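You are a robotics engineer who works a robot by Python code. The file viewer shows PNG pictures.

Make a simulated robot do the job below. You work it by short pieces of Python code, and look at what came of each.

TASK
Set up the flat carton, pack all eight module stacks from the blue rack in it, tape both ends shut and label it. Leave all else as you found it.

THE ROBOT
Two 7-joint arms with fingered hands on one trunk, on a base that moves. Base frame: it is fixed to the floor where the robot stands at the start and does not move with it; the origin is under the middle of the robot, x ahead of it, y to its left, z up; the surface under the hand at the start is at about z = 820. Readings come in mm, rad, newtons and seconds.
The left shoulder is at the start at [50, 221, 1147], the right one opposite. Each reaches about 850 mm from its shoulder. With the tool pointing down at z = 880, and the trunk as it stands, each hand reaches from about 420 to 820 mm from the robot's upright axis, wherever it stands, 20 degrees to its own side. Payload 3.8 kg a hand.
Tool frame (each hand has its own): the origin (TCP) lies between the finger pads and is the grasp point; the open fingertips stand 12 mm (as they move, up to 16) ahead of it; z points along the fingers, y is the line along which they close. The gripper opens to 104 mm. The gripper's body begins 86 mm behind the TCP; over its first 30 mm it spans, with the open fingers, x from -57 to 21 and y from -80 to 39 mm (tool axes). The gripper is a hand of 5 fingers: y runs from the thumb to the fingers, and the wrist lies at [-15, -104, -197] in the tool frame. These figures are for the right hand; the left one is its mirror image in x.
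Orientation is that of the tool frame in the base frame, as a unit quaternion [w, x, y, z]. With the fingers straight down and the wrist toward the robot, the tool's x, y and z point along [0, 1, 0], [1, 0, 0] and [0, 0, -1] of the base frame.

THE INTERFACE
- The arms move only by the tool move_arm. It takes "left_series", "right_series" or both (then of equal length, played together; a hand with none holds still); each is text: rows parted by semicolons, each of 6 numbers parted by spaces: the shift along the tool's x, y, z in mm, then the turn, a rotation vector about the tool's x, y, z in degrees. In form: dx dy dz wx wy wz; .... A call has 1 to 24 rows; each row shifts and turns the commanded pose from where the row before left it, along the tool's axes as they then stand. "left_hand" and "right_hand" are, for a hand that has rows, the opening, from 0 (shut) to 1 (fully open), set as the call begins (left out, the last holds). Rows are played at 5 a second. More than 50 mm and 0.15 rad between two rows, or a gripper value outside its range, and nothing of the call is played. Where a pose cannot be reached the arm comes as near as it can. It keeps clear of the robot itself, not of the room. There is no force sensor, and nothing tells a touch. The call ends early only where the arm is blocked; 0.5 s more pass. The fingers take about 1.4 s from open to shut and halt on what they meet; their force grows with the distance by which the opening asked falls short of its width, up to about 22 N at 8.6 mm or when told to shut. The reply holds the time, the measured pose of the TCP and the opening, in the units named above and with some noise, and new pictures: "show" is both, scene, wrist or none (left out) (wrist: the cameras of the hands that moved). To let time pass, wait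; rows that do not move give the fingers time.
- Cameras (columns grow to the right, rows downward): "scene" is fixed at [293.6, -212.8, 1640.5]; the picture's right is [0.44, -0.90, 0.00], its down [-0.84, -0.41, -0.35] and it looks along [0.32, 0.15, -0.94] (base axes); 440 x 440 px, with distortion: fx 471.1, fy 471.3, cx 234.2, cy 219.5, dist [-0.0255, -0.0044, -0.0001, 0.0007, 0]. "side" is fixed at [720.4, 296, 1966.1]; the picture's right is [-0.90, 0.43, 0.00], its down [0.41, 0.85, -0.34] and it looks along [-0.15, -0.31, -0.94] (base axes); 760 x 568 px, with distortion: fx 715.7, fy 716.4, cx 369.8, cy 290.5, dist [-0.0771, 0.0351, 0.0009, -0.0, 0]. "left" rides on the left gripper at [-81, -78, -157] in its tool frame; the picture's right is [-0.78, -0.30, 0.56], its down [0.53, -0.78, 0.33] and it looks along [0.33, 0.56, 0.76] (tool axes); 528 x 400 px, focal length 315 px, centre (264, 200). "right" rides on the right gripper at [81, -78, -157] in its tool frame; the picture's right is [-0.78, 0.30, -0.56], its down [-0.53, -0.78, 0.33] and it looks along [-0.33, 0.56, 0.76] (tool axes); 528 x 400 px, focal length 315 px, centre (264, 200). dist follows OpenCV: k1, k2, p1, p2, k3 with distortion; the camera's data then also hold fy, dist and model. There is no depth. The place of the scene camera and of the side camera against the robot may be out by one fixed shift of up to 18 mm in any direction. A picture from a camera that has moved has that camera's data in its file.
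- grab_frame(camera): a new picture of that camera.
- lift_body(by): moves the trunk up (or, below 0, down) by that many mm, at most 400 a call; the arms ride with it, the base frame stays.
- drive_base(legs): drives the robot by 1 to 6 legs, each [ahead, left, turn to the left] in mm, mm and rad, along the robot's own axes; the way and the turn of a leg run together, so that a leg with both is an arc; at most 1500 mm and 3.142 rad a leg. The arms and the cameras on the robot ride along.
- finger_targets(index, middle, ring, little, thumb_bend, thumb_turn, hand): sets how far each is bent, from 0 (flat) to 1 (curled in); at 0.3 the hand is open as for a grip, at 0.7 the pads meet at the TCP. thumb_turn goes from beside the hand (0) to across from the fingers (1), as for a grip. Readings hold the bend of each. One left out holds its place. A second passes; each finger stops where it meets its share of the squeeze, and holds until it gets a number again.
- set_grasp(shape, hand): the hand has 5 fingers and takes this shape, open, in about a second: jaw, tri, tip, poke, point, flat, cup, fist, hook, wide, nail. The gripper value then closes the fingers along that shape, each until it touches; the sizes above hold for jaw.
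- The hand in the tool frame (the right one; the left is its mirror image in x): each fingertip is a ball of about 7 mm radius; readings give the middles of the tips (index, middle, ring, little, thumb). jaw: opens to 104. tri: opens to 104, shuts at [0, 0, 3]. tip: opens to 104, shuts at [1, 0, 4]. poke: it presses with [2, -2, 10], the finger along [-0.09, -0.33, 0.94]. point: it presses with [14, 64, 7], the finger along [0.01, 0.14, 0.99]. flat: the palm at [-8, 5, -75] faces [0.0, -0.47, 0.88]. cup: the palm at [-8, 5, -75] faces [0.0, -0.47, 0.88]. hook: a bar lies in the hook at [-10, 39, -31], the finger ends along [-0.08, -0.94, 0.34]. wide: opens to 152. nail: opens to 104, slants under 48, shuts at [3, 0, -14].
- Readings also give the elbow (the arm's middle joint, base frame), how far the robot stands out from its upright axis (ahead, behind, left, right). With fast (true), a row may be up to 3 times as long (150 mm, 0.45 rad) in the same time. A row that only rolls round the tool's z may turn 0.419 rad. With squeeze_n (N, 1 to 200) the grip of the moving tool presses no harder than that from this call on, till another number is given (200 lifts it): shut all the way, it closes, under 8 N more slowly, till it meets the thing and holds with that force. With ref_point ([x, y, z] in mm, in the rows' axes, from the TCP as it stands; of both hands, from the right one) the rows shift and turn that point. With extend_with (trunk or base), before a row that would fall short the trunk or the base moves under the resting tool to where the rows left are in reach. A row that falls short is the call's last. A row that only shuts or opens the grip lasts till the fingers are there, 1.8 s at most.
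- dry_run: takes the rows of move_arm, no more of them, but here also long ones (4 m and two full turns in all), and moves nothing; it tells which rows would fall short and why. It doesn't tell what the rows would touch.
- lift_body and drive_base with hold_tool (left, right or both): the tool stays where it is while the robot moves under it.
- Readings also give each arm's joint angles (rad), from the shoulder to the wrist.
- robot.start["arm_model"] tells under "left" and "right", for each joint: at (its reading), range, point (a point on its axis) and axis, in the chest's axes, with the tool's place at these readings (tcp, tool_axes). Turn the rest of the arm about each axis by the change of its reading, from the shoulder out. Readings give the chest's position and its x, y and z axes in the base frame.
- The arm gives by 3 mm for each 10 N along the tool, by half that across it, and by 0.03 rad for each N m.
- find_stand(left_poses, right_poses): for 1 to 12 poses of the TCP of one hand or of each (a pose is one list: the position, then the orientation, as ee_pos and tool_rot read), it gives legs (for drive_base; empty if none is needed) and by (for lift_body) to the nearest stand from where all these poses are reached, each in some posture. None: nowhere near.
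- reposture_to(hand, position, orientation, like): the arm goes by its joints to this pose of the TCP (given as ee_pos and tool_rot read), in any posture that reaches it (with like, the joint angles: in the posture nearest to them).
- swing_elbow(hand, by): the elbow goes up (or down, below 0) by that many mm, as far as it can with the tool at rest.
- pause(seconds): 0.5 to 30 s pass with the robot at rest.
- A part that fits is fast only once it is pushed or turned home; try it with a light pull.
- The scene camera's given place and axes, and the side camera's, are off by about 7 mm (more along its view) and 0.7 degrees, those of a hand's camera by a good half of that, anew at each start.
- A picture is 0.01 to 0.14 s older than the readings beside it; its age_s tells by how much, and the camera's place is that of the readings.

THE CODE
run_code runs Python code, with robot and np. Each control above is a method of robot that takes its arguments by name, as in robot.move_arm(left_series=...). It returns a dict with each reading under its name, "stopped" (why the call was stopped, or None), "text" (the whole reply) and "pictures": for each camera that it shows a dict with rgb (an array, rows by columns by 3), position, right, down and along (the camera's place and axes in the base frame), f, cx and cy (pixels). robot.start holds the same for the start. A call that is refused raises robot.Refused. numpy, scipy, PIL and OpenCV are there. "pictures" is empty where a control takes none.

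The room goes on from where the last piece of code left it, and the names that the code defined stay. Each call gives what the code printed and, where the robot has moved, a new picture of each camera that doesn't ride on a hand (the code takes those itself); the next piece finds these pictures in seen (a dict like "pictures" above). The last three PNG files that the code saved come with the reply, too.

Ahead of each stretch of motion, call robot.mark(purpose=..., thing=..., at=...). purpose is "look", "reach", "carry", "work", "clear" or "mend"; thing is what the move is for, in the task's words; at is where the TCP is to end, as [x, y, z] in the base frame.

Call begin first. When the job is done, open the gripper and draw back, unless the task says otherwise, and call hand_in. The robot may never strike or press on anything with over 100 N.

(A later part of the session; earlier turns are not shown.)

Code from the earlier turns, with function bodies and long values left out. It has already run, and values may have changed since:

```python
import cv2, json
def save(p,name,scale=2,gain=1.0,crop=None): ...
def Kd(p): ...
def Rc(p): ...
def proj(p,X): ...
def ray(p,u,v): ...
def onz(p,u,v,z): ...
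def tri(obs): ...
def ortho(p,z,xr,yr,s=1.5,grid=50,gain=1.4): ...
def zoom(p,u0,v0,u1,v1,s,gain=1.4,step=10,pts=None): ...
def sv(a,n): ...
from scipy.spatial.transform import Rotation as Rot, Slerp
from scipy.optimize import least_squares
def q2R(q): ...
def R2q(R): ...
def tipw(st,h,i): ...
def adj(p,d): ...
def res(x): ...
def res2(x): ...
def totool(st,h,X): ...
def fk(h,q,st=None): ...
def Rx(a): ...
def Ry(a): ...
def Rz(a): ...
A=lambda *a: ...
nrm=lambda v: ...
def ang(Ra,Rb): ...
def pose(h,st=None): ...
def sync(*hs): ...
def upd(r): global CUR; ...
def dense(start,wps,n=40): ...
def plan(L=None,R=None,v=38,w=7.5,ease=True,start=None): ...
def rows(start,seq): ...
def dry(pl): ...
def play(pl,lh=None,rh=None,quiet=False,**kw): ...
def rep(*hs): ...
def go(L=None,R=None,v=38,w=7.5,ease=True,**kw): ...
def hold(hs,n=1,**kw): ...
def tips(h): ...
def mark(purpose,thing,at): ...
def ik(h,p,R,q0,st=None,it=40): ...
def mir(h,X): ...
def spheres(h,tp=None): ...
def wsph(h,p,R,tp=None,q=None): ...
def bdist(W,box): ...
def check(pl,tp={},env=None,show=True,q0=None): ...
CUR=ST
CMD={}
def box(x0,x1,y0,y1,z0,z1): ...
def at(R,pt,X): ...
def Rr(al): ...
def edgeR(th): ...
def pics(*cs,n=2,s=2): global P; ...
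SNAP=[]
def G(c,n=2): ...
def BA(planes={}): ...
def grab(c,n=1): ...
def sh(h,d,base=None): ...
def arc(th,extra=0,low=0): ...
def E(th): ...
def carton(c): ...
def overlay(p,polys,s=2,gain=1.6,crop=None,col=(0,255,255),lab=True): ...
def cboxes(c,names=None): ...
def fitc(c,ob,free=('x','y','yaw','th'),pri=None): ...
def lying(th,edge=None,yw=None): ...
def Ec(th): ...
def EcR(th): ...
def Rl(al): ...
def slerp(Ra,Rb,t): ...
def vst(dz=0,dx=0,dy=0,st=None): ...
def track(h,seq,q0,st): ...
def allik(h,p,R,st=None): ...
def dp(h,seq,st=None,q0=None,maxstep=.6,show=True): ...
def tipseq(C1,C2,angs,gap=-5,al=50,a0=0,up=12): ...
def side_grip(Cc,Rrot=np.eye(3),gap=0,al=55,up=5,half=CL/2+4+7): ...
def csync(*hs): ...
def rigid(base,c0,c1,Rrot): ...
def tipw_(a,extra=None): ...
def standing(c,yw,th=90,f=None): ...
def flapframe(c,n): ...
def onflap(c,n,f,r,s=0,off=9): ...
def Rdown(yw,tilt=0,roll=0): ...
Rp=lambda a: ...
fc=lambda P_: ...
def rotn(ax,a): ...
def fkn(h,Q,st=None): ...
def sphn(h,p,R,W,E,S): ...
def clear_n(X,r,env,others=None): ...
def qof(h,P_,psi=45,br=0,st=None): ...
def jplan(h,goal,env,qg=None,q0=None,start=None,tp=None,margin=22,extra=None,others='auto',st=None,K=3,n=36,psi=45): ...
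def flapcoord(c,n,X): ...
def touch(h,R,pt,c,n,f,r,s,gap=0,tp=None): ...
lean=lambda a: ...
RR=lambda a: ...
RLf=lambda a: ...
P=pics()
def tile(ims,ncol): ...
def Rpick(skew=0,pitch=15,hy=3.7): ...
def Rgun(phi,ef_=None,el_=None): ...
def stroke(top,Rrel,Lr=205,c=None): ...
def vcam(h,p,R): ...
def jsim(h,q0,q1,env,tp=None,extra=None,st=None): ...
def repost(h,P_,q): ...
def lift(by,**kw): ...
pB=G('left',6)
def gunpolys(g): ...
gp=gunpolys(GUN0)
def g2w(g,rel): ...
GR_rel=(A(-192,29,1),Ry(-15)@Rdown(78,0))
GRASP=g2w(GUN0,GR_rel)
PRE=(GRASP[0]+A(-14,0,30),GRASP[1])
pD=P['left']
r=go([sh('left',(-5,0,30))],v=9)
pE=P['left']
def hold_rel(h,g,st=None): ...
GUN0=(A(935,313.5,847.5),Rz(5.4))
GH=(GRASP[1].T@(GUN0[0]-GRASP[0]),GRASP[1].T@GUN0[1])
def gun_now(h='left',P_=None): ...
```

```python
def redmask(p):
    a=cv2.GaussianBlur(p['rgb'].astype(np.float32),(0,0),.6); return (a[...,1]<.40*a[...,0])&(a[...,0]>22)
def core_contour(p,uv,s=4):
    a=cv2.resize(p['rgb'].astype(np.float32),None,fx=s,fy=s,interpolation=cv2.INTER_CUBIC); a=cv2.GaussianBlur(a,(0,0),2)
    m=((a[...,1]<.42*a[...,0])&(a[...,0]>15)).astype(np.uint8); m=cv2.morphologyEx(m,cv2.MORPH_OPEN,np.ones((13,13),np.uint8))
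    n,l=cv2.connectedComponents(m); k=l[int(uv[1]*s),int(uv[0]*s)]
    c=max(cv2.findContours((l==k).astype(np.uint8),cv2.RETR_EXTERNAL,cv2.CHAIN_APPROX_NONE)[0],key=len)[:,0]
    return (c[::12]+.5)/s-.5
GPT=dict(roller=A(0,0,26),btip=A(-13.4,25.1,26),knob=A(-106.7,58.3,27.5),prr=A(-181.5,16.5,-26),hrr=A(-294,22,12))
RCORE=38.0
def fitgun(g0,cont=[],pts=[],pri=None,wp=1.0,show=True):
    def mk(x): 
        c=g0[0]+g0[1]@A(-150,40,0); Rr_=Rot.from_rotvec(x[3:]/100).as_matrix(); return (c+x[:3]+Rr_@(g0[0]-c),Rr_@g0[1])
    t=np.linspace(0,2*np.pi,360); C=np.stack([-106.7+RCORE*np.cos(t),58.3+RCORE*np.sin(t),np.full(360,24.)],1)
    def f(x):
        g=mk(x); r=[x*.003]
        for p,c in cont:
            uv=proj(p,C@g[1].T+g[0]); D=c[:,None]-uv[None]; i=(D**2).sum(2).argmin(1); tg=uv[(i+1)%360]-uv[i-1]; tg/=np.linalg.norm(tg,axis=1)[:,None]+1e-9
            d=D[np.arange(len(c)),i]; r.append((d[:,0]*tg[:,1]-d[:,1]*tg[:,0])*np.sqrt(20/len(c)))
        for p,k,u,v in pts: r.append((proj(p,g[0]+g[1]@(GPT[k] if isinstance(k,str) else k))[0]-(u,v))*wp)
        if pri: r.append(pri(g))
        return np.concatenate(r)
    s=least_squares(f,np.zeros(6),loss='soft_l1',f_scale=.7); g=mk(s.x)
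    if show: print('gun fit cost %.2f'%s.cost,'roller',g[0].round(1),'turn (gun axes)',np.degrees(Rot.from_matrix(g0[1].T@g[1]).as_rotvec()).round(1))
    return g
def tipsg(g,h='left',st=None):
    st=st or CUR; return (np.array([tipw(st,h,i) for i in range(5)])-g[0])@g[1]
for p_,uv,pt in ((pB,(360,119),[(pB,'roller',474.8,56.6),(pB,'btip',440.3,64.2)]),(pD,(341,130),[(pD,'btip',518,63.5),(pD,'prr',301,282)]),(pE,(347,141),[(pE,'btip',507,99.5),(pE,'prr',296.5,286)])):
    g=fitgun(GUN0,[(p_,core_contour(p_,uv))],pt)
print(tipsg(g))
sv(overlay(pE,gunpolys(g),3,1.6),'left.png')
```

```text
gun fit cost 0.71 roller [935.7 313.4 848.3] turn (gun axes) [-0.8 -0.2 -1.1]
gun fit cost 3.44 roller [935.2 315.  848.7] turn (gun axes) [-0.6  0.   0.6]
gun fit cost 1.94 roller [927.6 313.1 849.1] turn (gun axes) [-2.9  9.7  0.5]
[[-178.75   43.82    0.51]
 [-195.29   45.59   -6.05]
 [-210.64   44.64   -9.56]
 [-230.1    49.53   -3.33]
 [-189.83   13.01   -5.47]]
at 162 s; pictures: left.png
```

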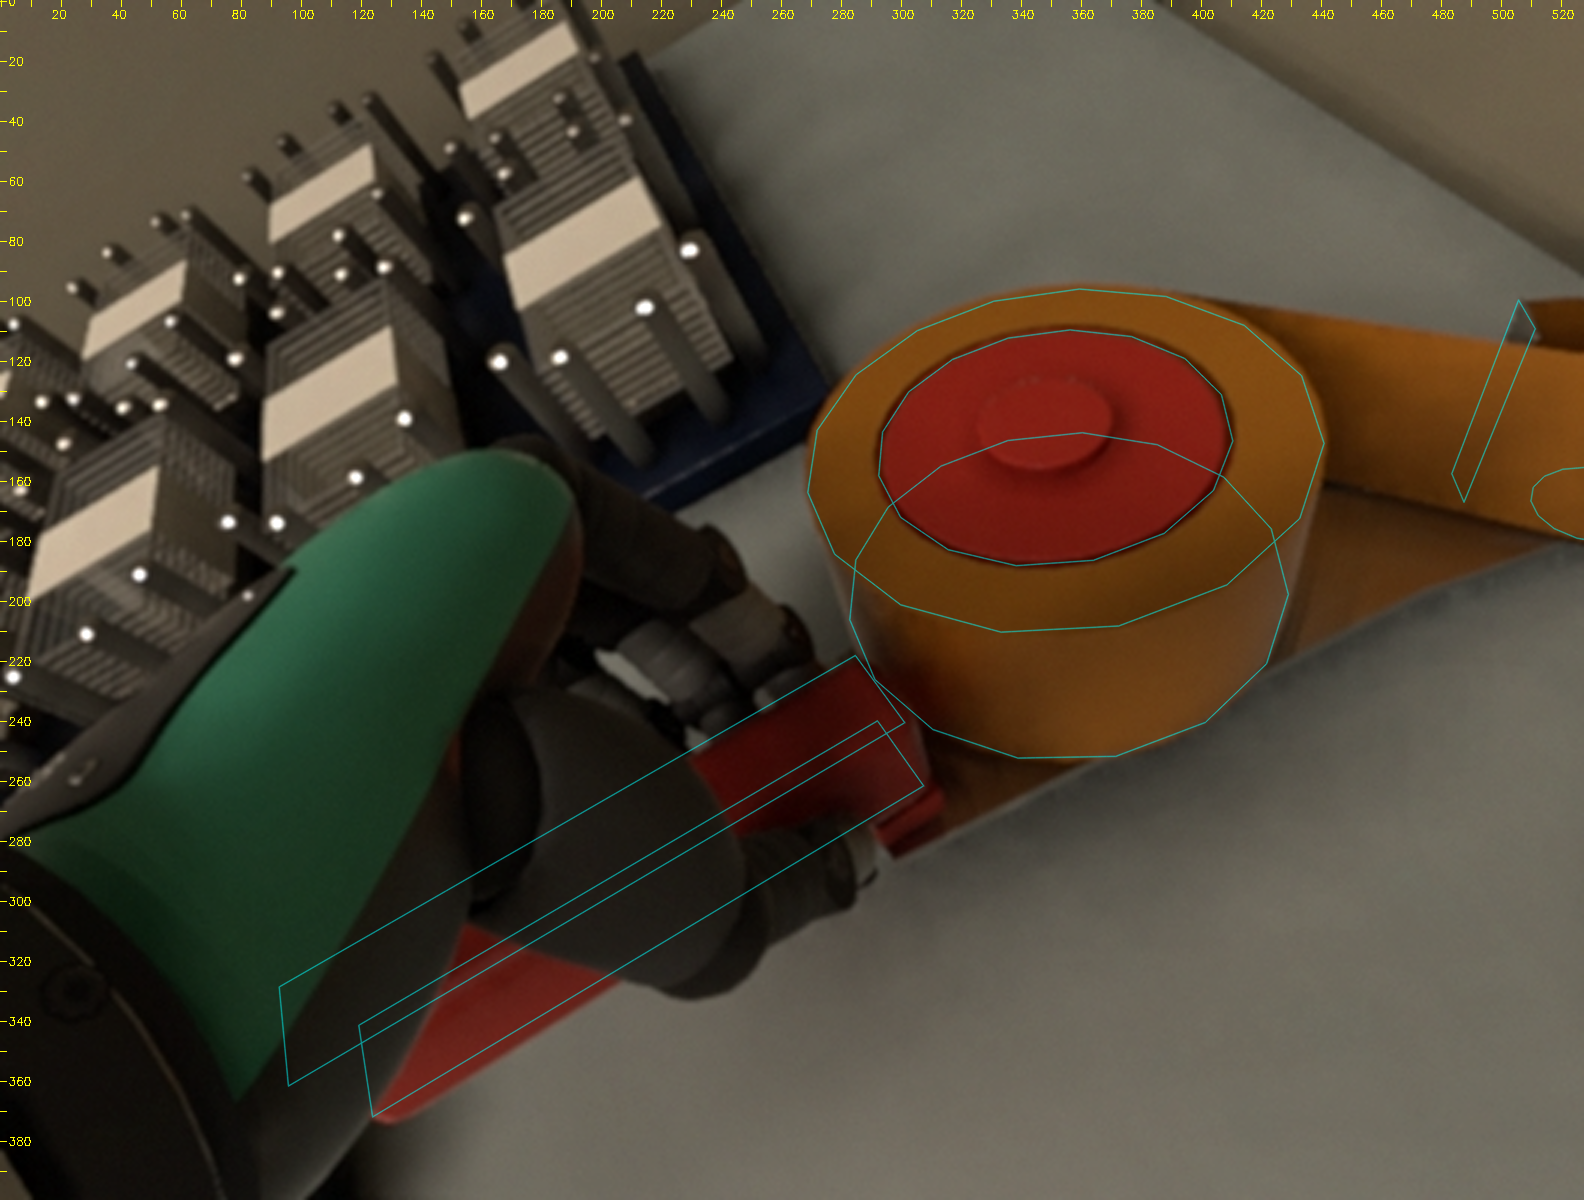

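```python
p0,R0=CMD['left']; gy=GUN0[1][:,1]
W1=(p0+A(0,0,42),Rot.from_rotvec(-gy*np.radians(14)).as_matrix()@R0)
print(np.round(W1[1][:,2],2))
r=go([W1],v=9,w=3)
print(np.array(CUR['left_fingertips']))
pics(); pF=P['left']; save(pF,'left.png',3,1.8)
```

```text
[ 0.48  0.05 -0.87]
left t=165.1 pos [738.9 324.  920.6] err [ 0.78 -1.6   0.1 ] rot err [0.   0.18 0.09] w 13.4 bend [0.63, 0.66, 0.69, 0.69, 0.63, 1.0] q [ 1.69  0.63 -1.17  1.28  0.46 -1.72  2.04]
[[ -4.   15.5   4.4]
 [ 10.9  12.5   4.2]
 [ 28.    9.1   0.8]
 [ 42.7  10.9 -13.3]
 [  0.3 -17.6   3.4]]
at 167 s; pictures: scene, side, left.png
```

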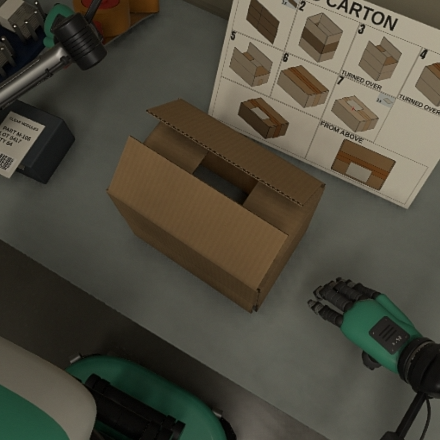

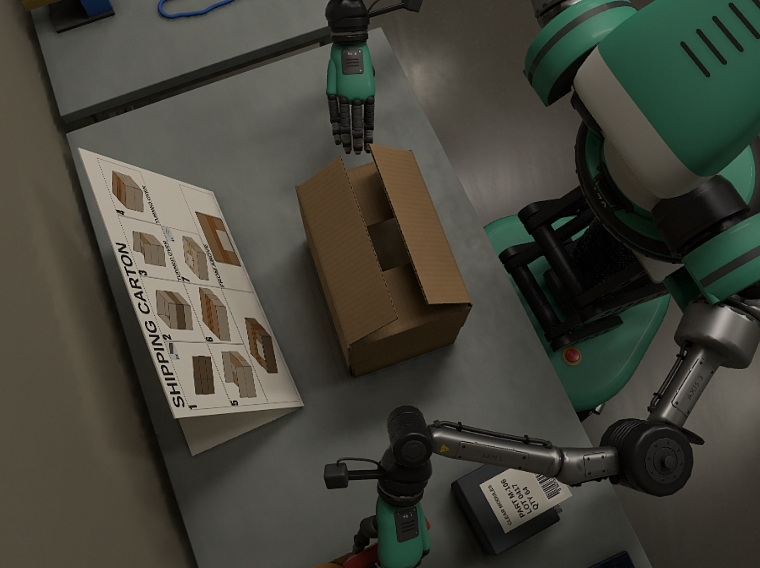

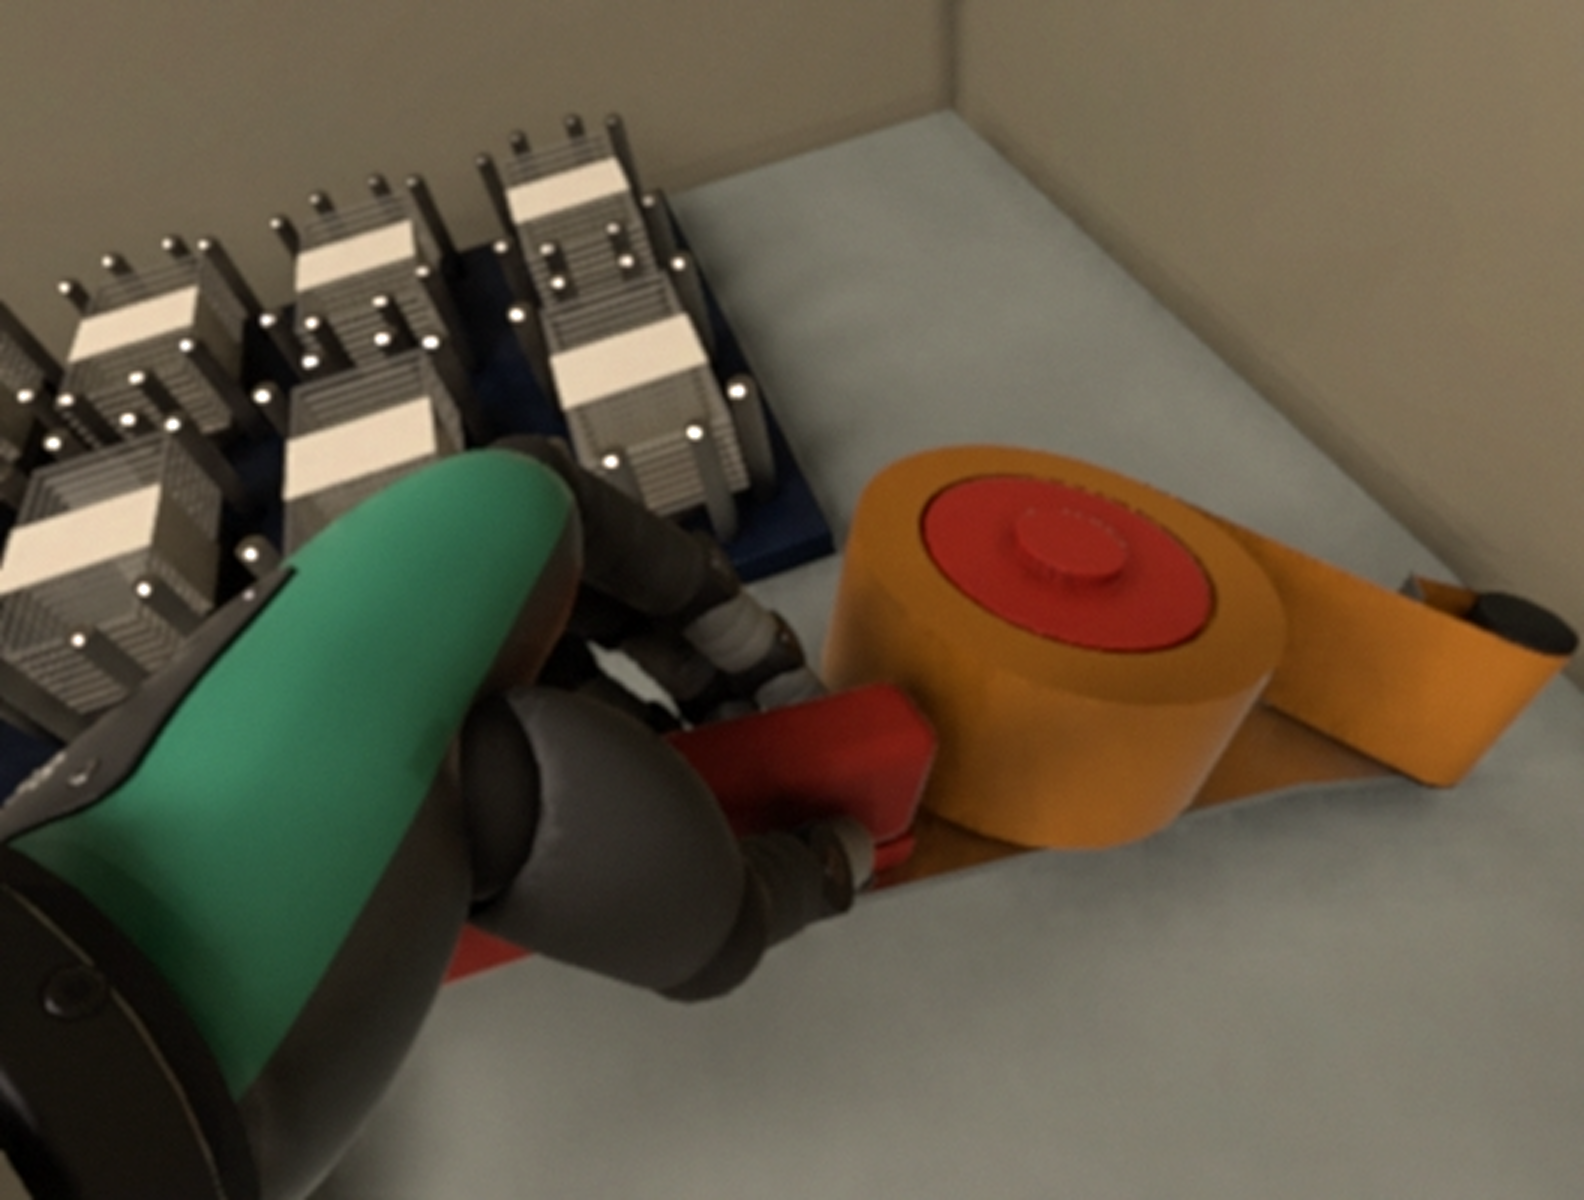

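```python
g0=(A(912,312,848),GUN0[1]@Ry(22))
gF=fitgun(g0,[(pF,core_contour(pF,(357,182)))],[(pF,'btip',470.5,191.5),(pF,'roller',508,207)])
print(np.degrees(Rot.from_matrix(GUN0[1].T@gF[1]).as_rotvec()))
print(tipsg(gF))
def ginfo(g,h='left'):
    p,R=pose(h); T=lambda x:(R.T@(g[0]+g[1]@np.array(x,float)-p)).round()
    print('handle front',T((-168,30,0)),'butt',T((-297,30,0)),'gx',(R.T@g[1][:,0]).round(2),'gy',(R.T@g[1][:,1]).round(2),'gz',(R.T@g[1][:,2]).round(2)); print('tips in gun frame',tipsg(g,h).round().tolist())
ginfo(gF)
gp=gunpolys(gF)
sv(tile([overlay(pF,gp,2,1.8),overlay(P['scene'],gp,6,1.8,(30,0,175,110)),overlay(P['side'],gp,6,1.8,(335,470,455,568))],3),'a.png')
```

```text
gun fit cost 1.30 roller [918.3 304.6 851.5] turn (gun axes) [-4.2 -0.5 -3. ]
[-4.71 21.45 -2.14]
[[-184.25   40.79    5.64]
 [-194.13   41.27   -5.9 ]
 [-207.9    41.59  -17.12]
 [-227.92   45.46  -18.57]
 [-190.43    9.59   -4.54]]
handle front [-13.   5.  20.] butt [ 69.  -5. -79.] gx [-0.64  0.08  0.77] gy [0.23 0.97 0.09] gz [-0.74  0.23 -0.64]
tips in gun frame [[-184.0, 41.0, 6.0], [-194.0, 41.0, -6.0], [-208.0, 42.0, -17.0], [-228.0, 45.0, -19.0], [-190.0, 10.0, -5.0]]
at 167 s; pictures: none, as the robot has not moved
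```

View /workdir/runs/start0/a.png

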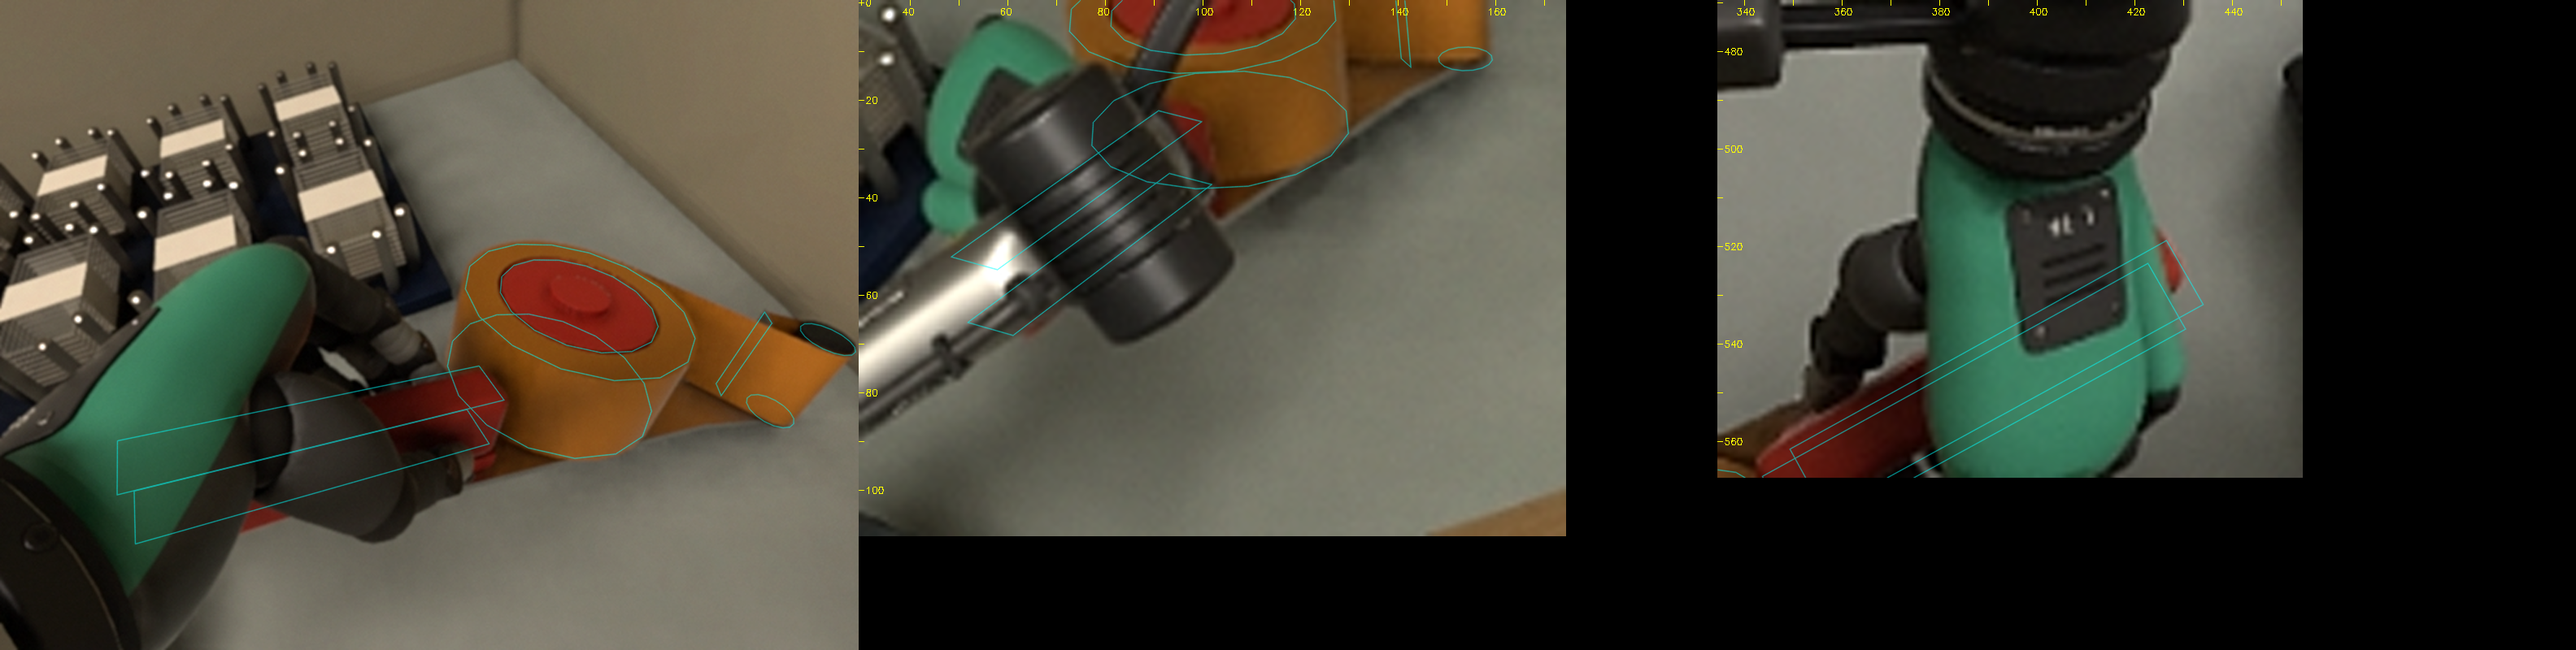

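```python
def ft(h,**k):
    r=upd(robot.finger_targets(hand=h,**k)); print(r['stopped'],[l for l in r['text'].split('\n') if not any(l.startswith(x) for x in ('time_s','left_','right_','left joints allow','right joints allow','trunk tr','robot x','stands','chest'))]); rep(h); print(np.array(CUR[h+'_fingertips']).round().tolist()); return r
mark('reach','tape gun',CMD['left'][0])
r=ft('left',index=.76,middle=.78,ring=1.0,little=1.0,thumb_bend=.76)
pics(); pG=P['left']; sv(overlay(pG,gunpolys(gF),3,1.8),'left.png')
```

```text
None []
left t=168.1 pos [737.6 324.4 921.8] err [-0.52 -1.2   1.3 ] rot err [-0.11 -0.4  -0.07] w 20.5 bend [0.66, 0.71, 0.72, 0.76, 0.7, 1.0] q [ 1.69  0.63 -1.17  1.29  0.46 -1.72  2.04]
[[-8.0, 12.0, 4.0], [12.0, 6.0, 2.0], [28.0, 1.0, -2.0], [37.0, -6.0, -19.0], [-3.0, -22.0, 6.0]]
at 170 s; pictures: scene, side, left.png
```

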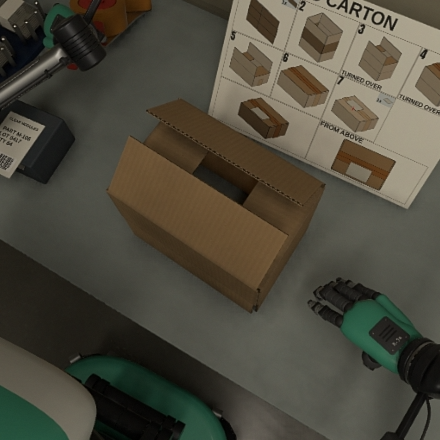

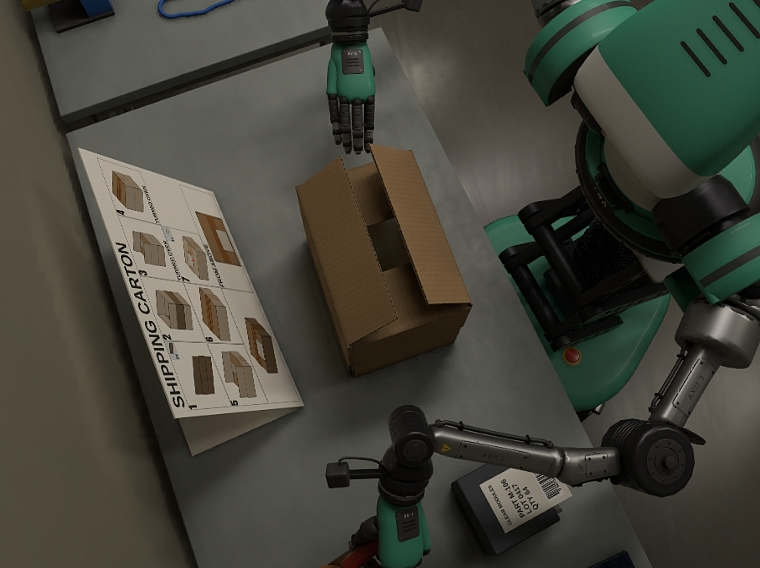

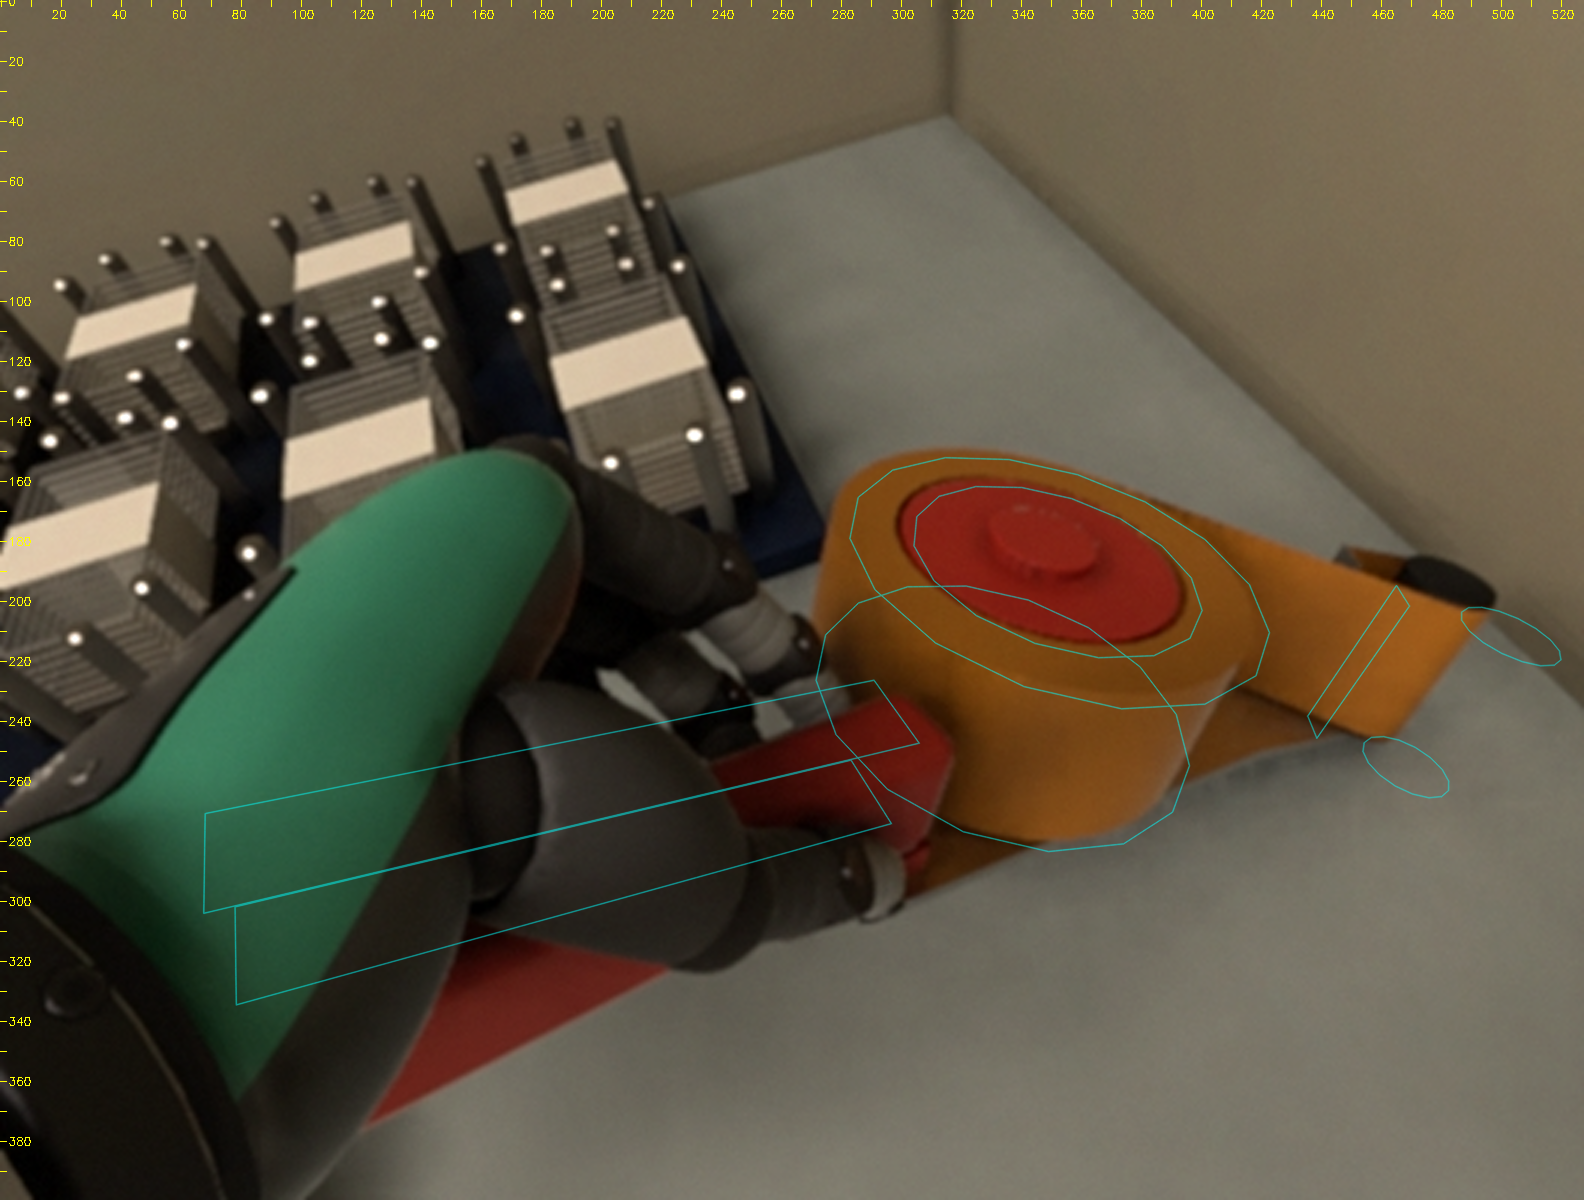

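```python
def now():
    r=upd(robot.pause(seconds=0.5)); return r
pG=G('left',4)
sv(tile([zoom(pG,430,165,510,255,9,2.2),zoom(pG,230,215,330,315,8,2.6)],2),'a.png')
g0=(gF[0]+A(0,20,0),Rz(7)@gF[1])
gG=fitgun(g0,[(pG,core_contour(pG,(347,180)))],[(pG,'btip',447,181),(pG,'roller',481.5,193.5)])
print(np.degrees(Rot.from_matrix(GUN0[1].T@gG[1]).as_rotvec())); ginfo(gG)
sv(overlay(pG,gunpolys(gG),3,1.8),'left.png')
```

```text
gun fit cost 0.66 roller [922.7 327.  846.2] turn (gun axes) [1.6 0.9 2.3]
[-4.01 22.22  6.72]
handle front [-17.   2.  24.] butt [ 58. -28. -77.] gx [-0.58  0.23  0.78] gy [ 0.34  0.94 -0.03] gz [-0.74  0.25 -0.62]
tips in gun frame [[-186.0, 44.0, 9.0], [-201.0, 45.0, -6.0], [-215.0, 45.0, -17.0], [-235.0, 42.0, -15.0], [-196.0, 12.0, -4.0]]
at 172 s; pictures: a.png, left.png
```

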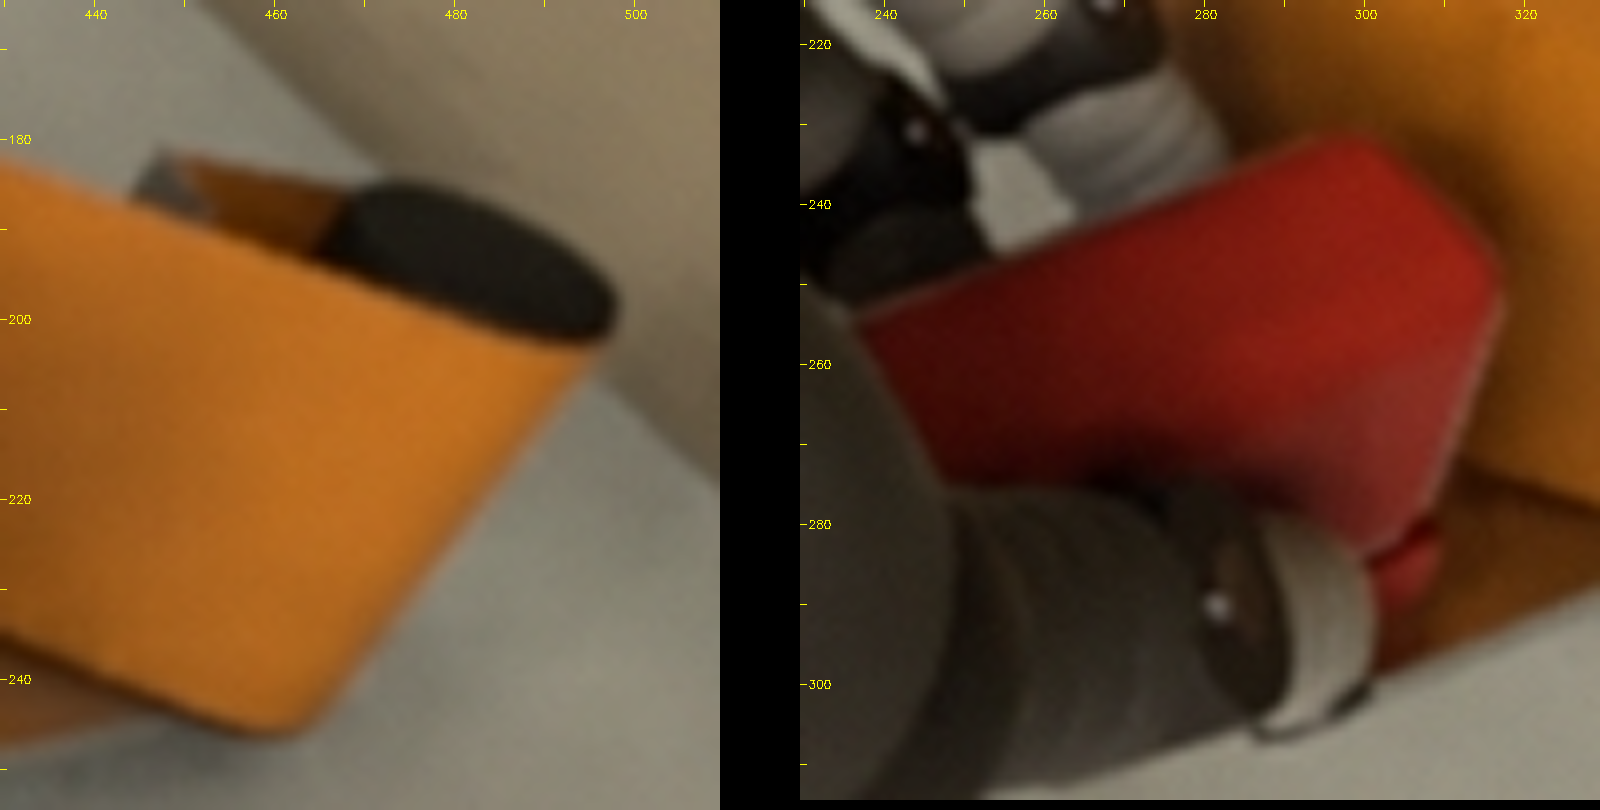

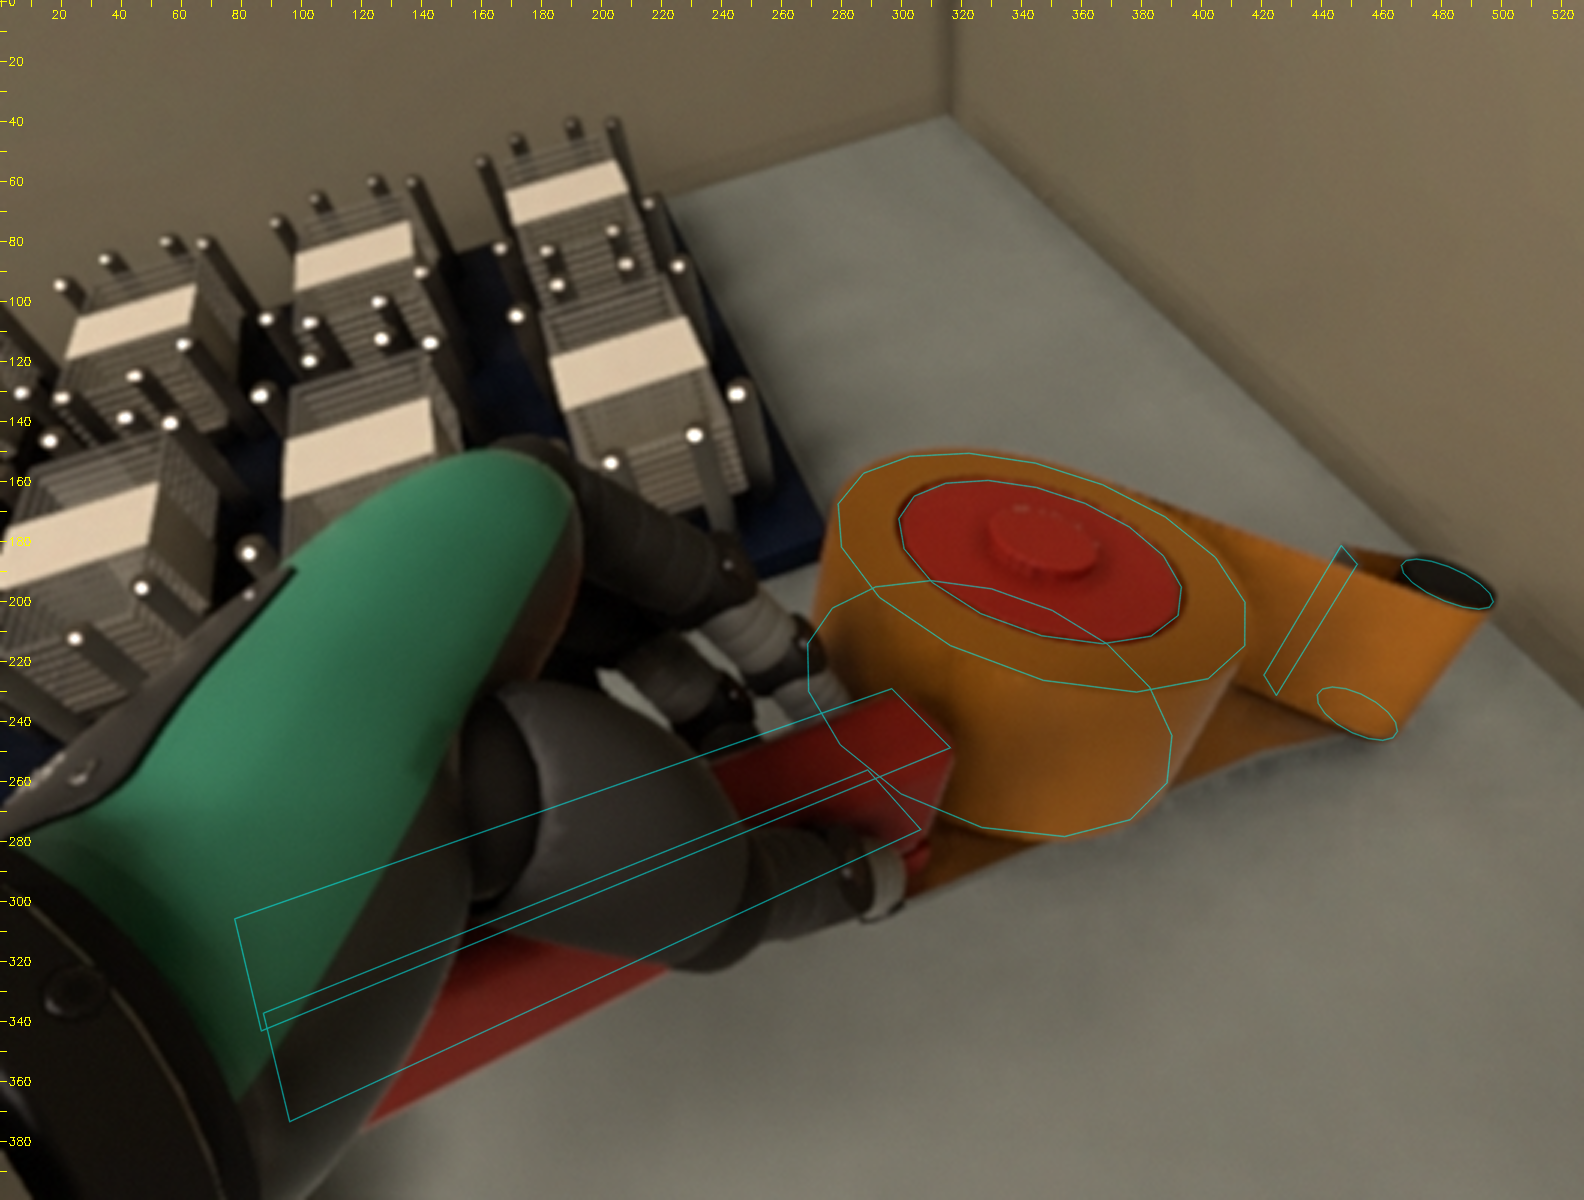

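```python
def setGH(g,h='left',st=None):
    global GH
    p,R=pose(h,st); GH=(R.T@(g[0]-p),R.T@g[1])
setGH(gG)
mark('carry','tape gun',CMD['left'][0]+A(-10,0,45))
r=go([sh('left',(-10,0,45))],v=11)
print(np.array(CUR['left_fingertips']).round().tolist())
pics(); pH=P['left']; sv(overlay(pH,gunpolys(gun_now()),3,1.8),'left.png')
```

```text
left t=174.0 pos [730.  325.2 965.8] err [ 1.88 -0.4   0.3 ] rot err [ 0.03  0.18 -0.02] w 20.8 bend [0.66, 0.71, 0.73, 0.76, 0.7, 1.0] q [ 1.77  0.64 -1.16  1.31  0.49 -1.79  1.99]
[[-8.0, 12.0, 4.0], [12.0, 6.0, 2.0], [28.0, 1.0, -2.0], [37.0, -6.0, -20.0], [-3.0, -22.0, 6.0]]
at 176 s; pictures: scene, side, left.png
```

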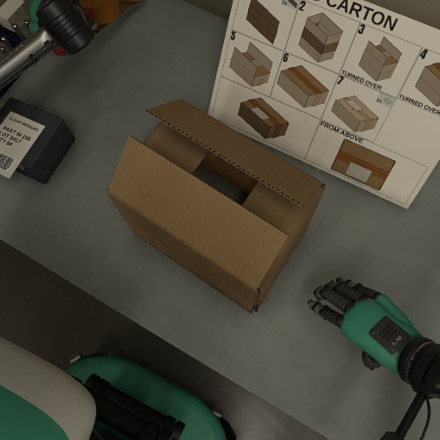

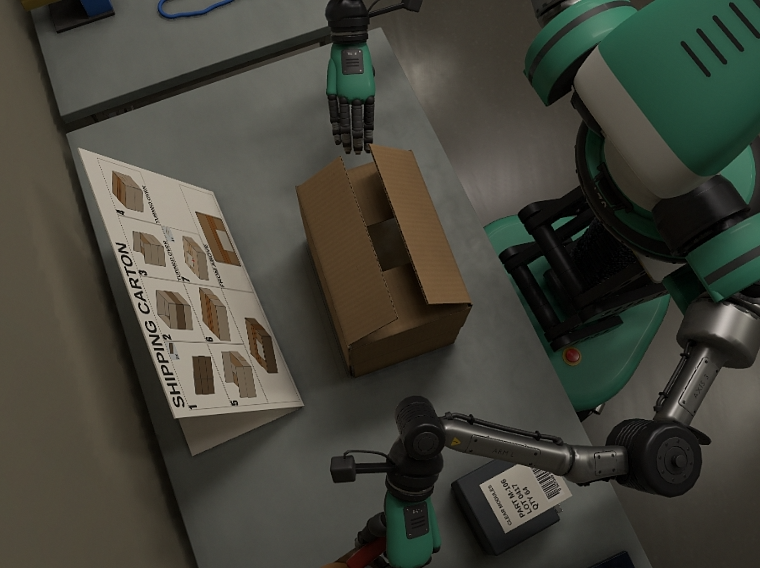

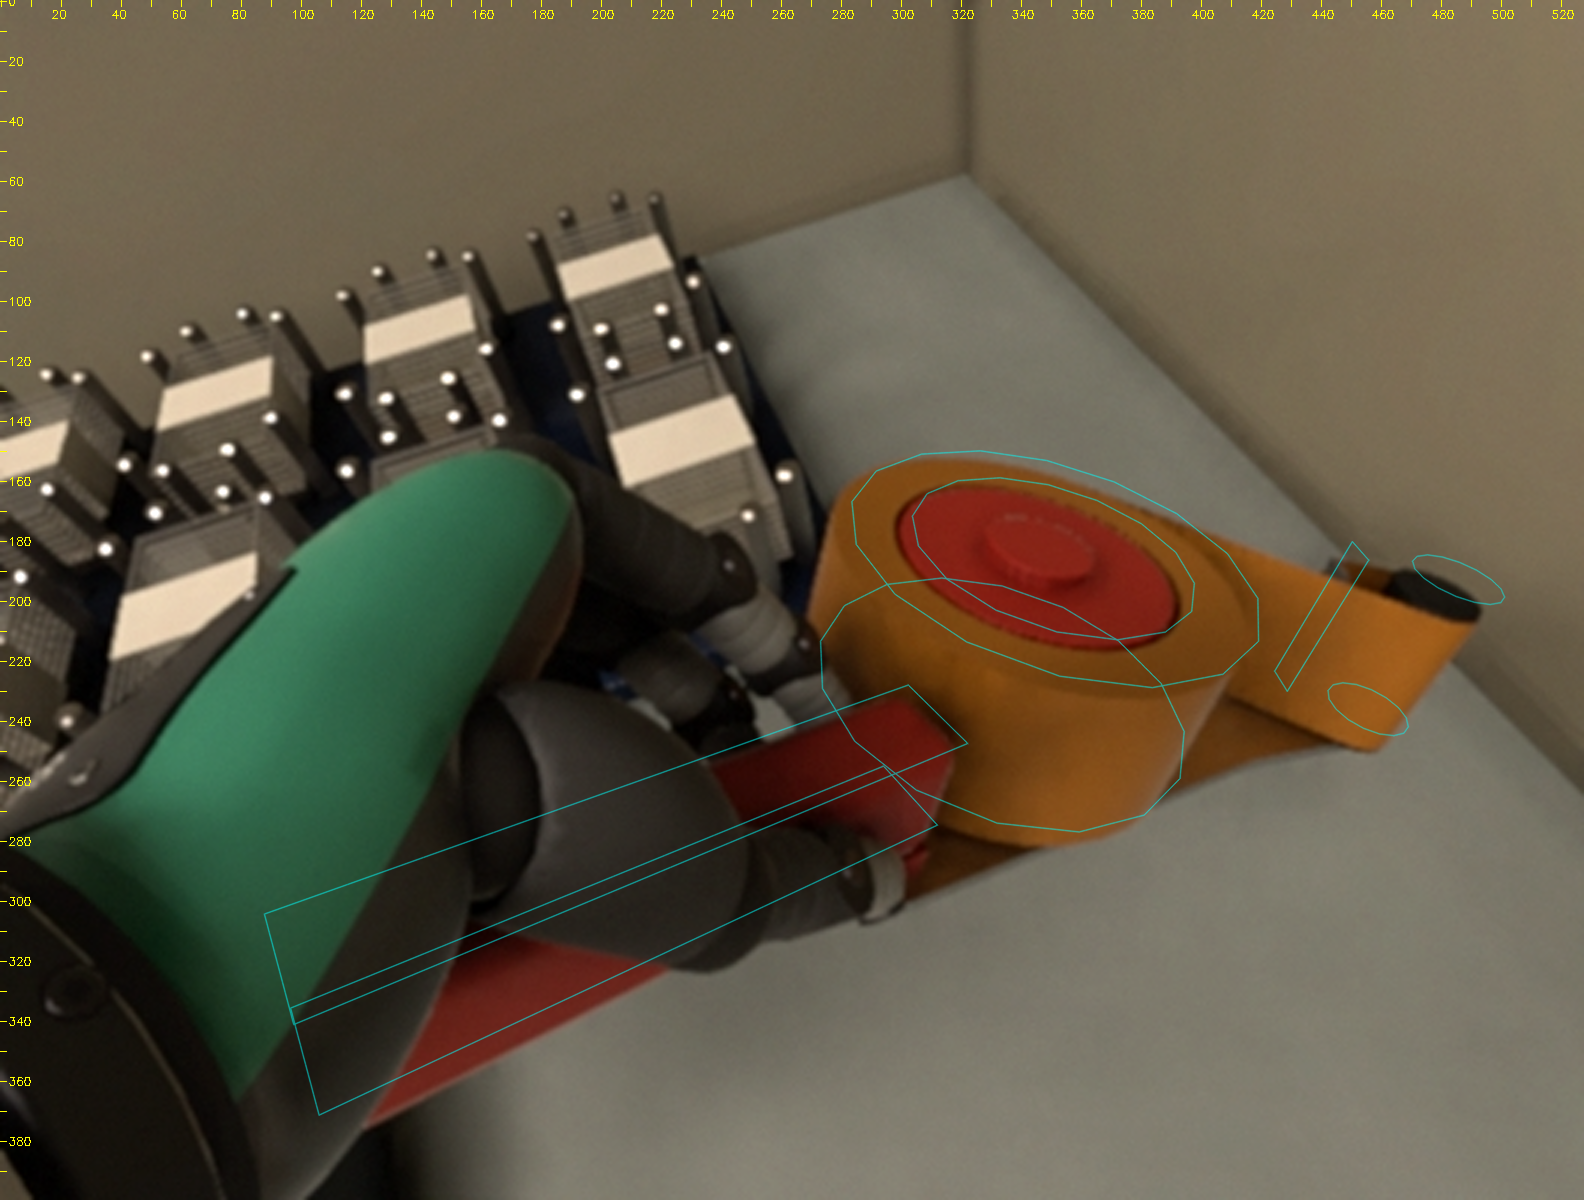

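```python
gH=fitgun(gun_now(),[(pH,core_contour(pH,(345,182)))],[(pH,'btip',444,185.5),(pH,'roller',477,198)]); setGH(gH); ginfo(gH)
a=ortho(SNAP[-9][1]['scene'],820,(260,520),(-60,330),2.2,50,1.8); b=ortho(P['side'],820,(260,520),(-60,330),2.2,50,1.8)
sv(tile([a,b],2),'a.png')
```

```text
gun fit cost 0.91 roller [907.9 328.2 883.6] turn (gun axes) [-0.1  1.8  0.3]
handle front [-13.   1.  22.] butt [ 59. -28. -81.] gx [-0.55  0.23  0.8 ] gy [ 0.34  0.94 -0.03] gz [-0.76  0.26 -0.6 ]
tips in gun frame [[-182.0, 43.0, 10.0], [-197.0, 44.0, -5.0], [-210.0, 44.0, -16.0], [-231.0, 41.0, -15.0], [-192.0, 12.0, -4.0]]
at 176 s; pictures: a.png
```

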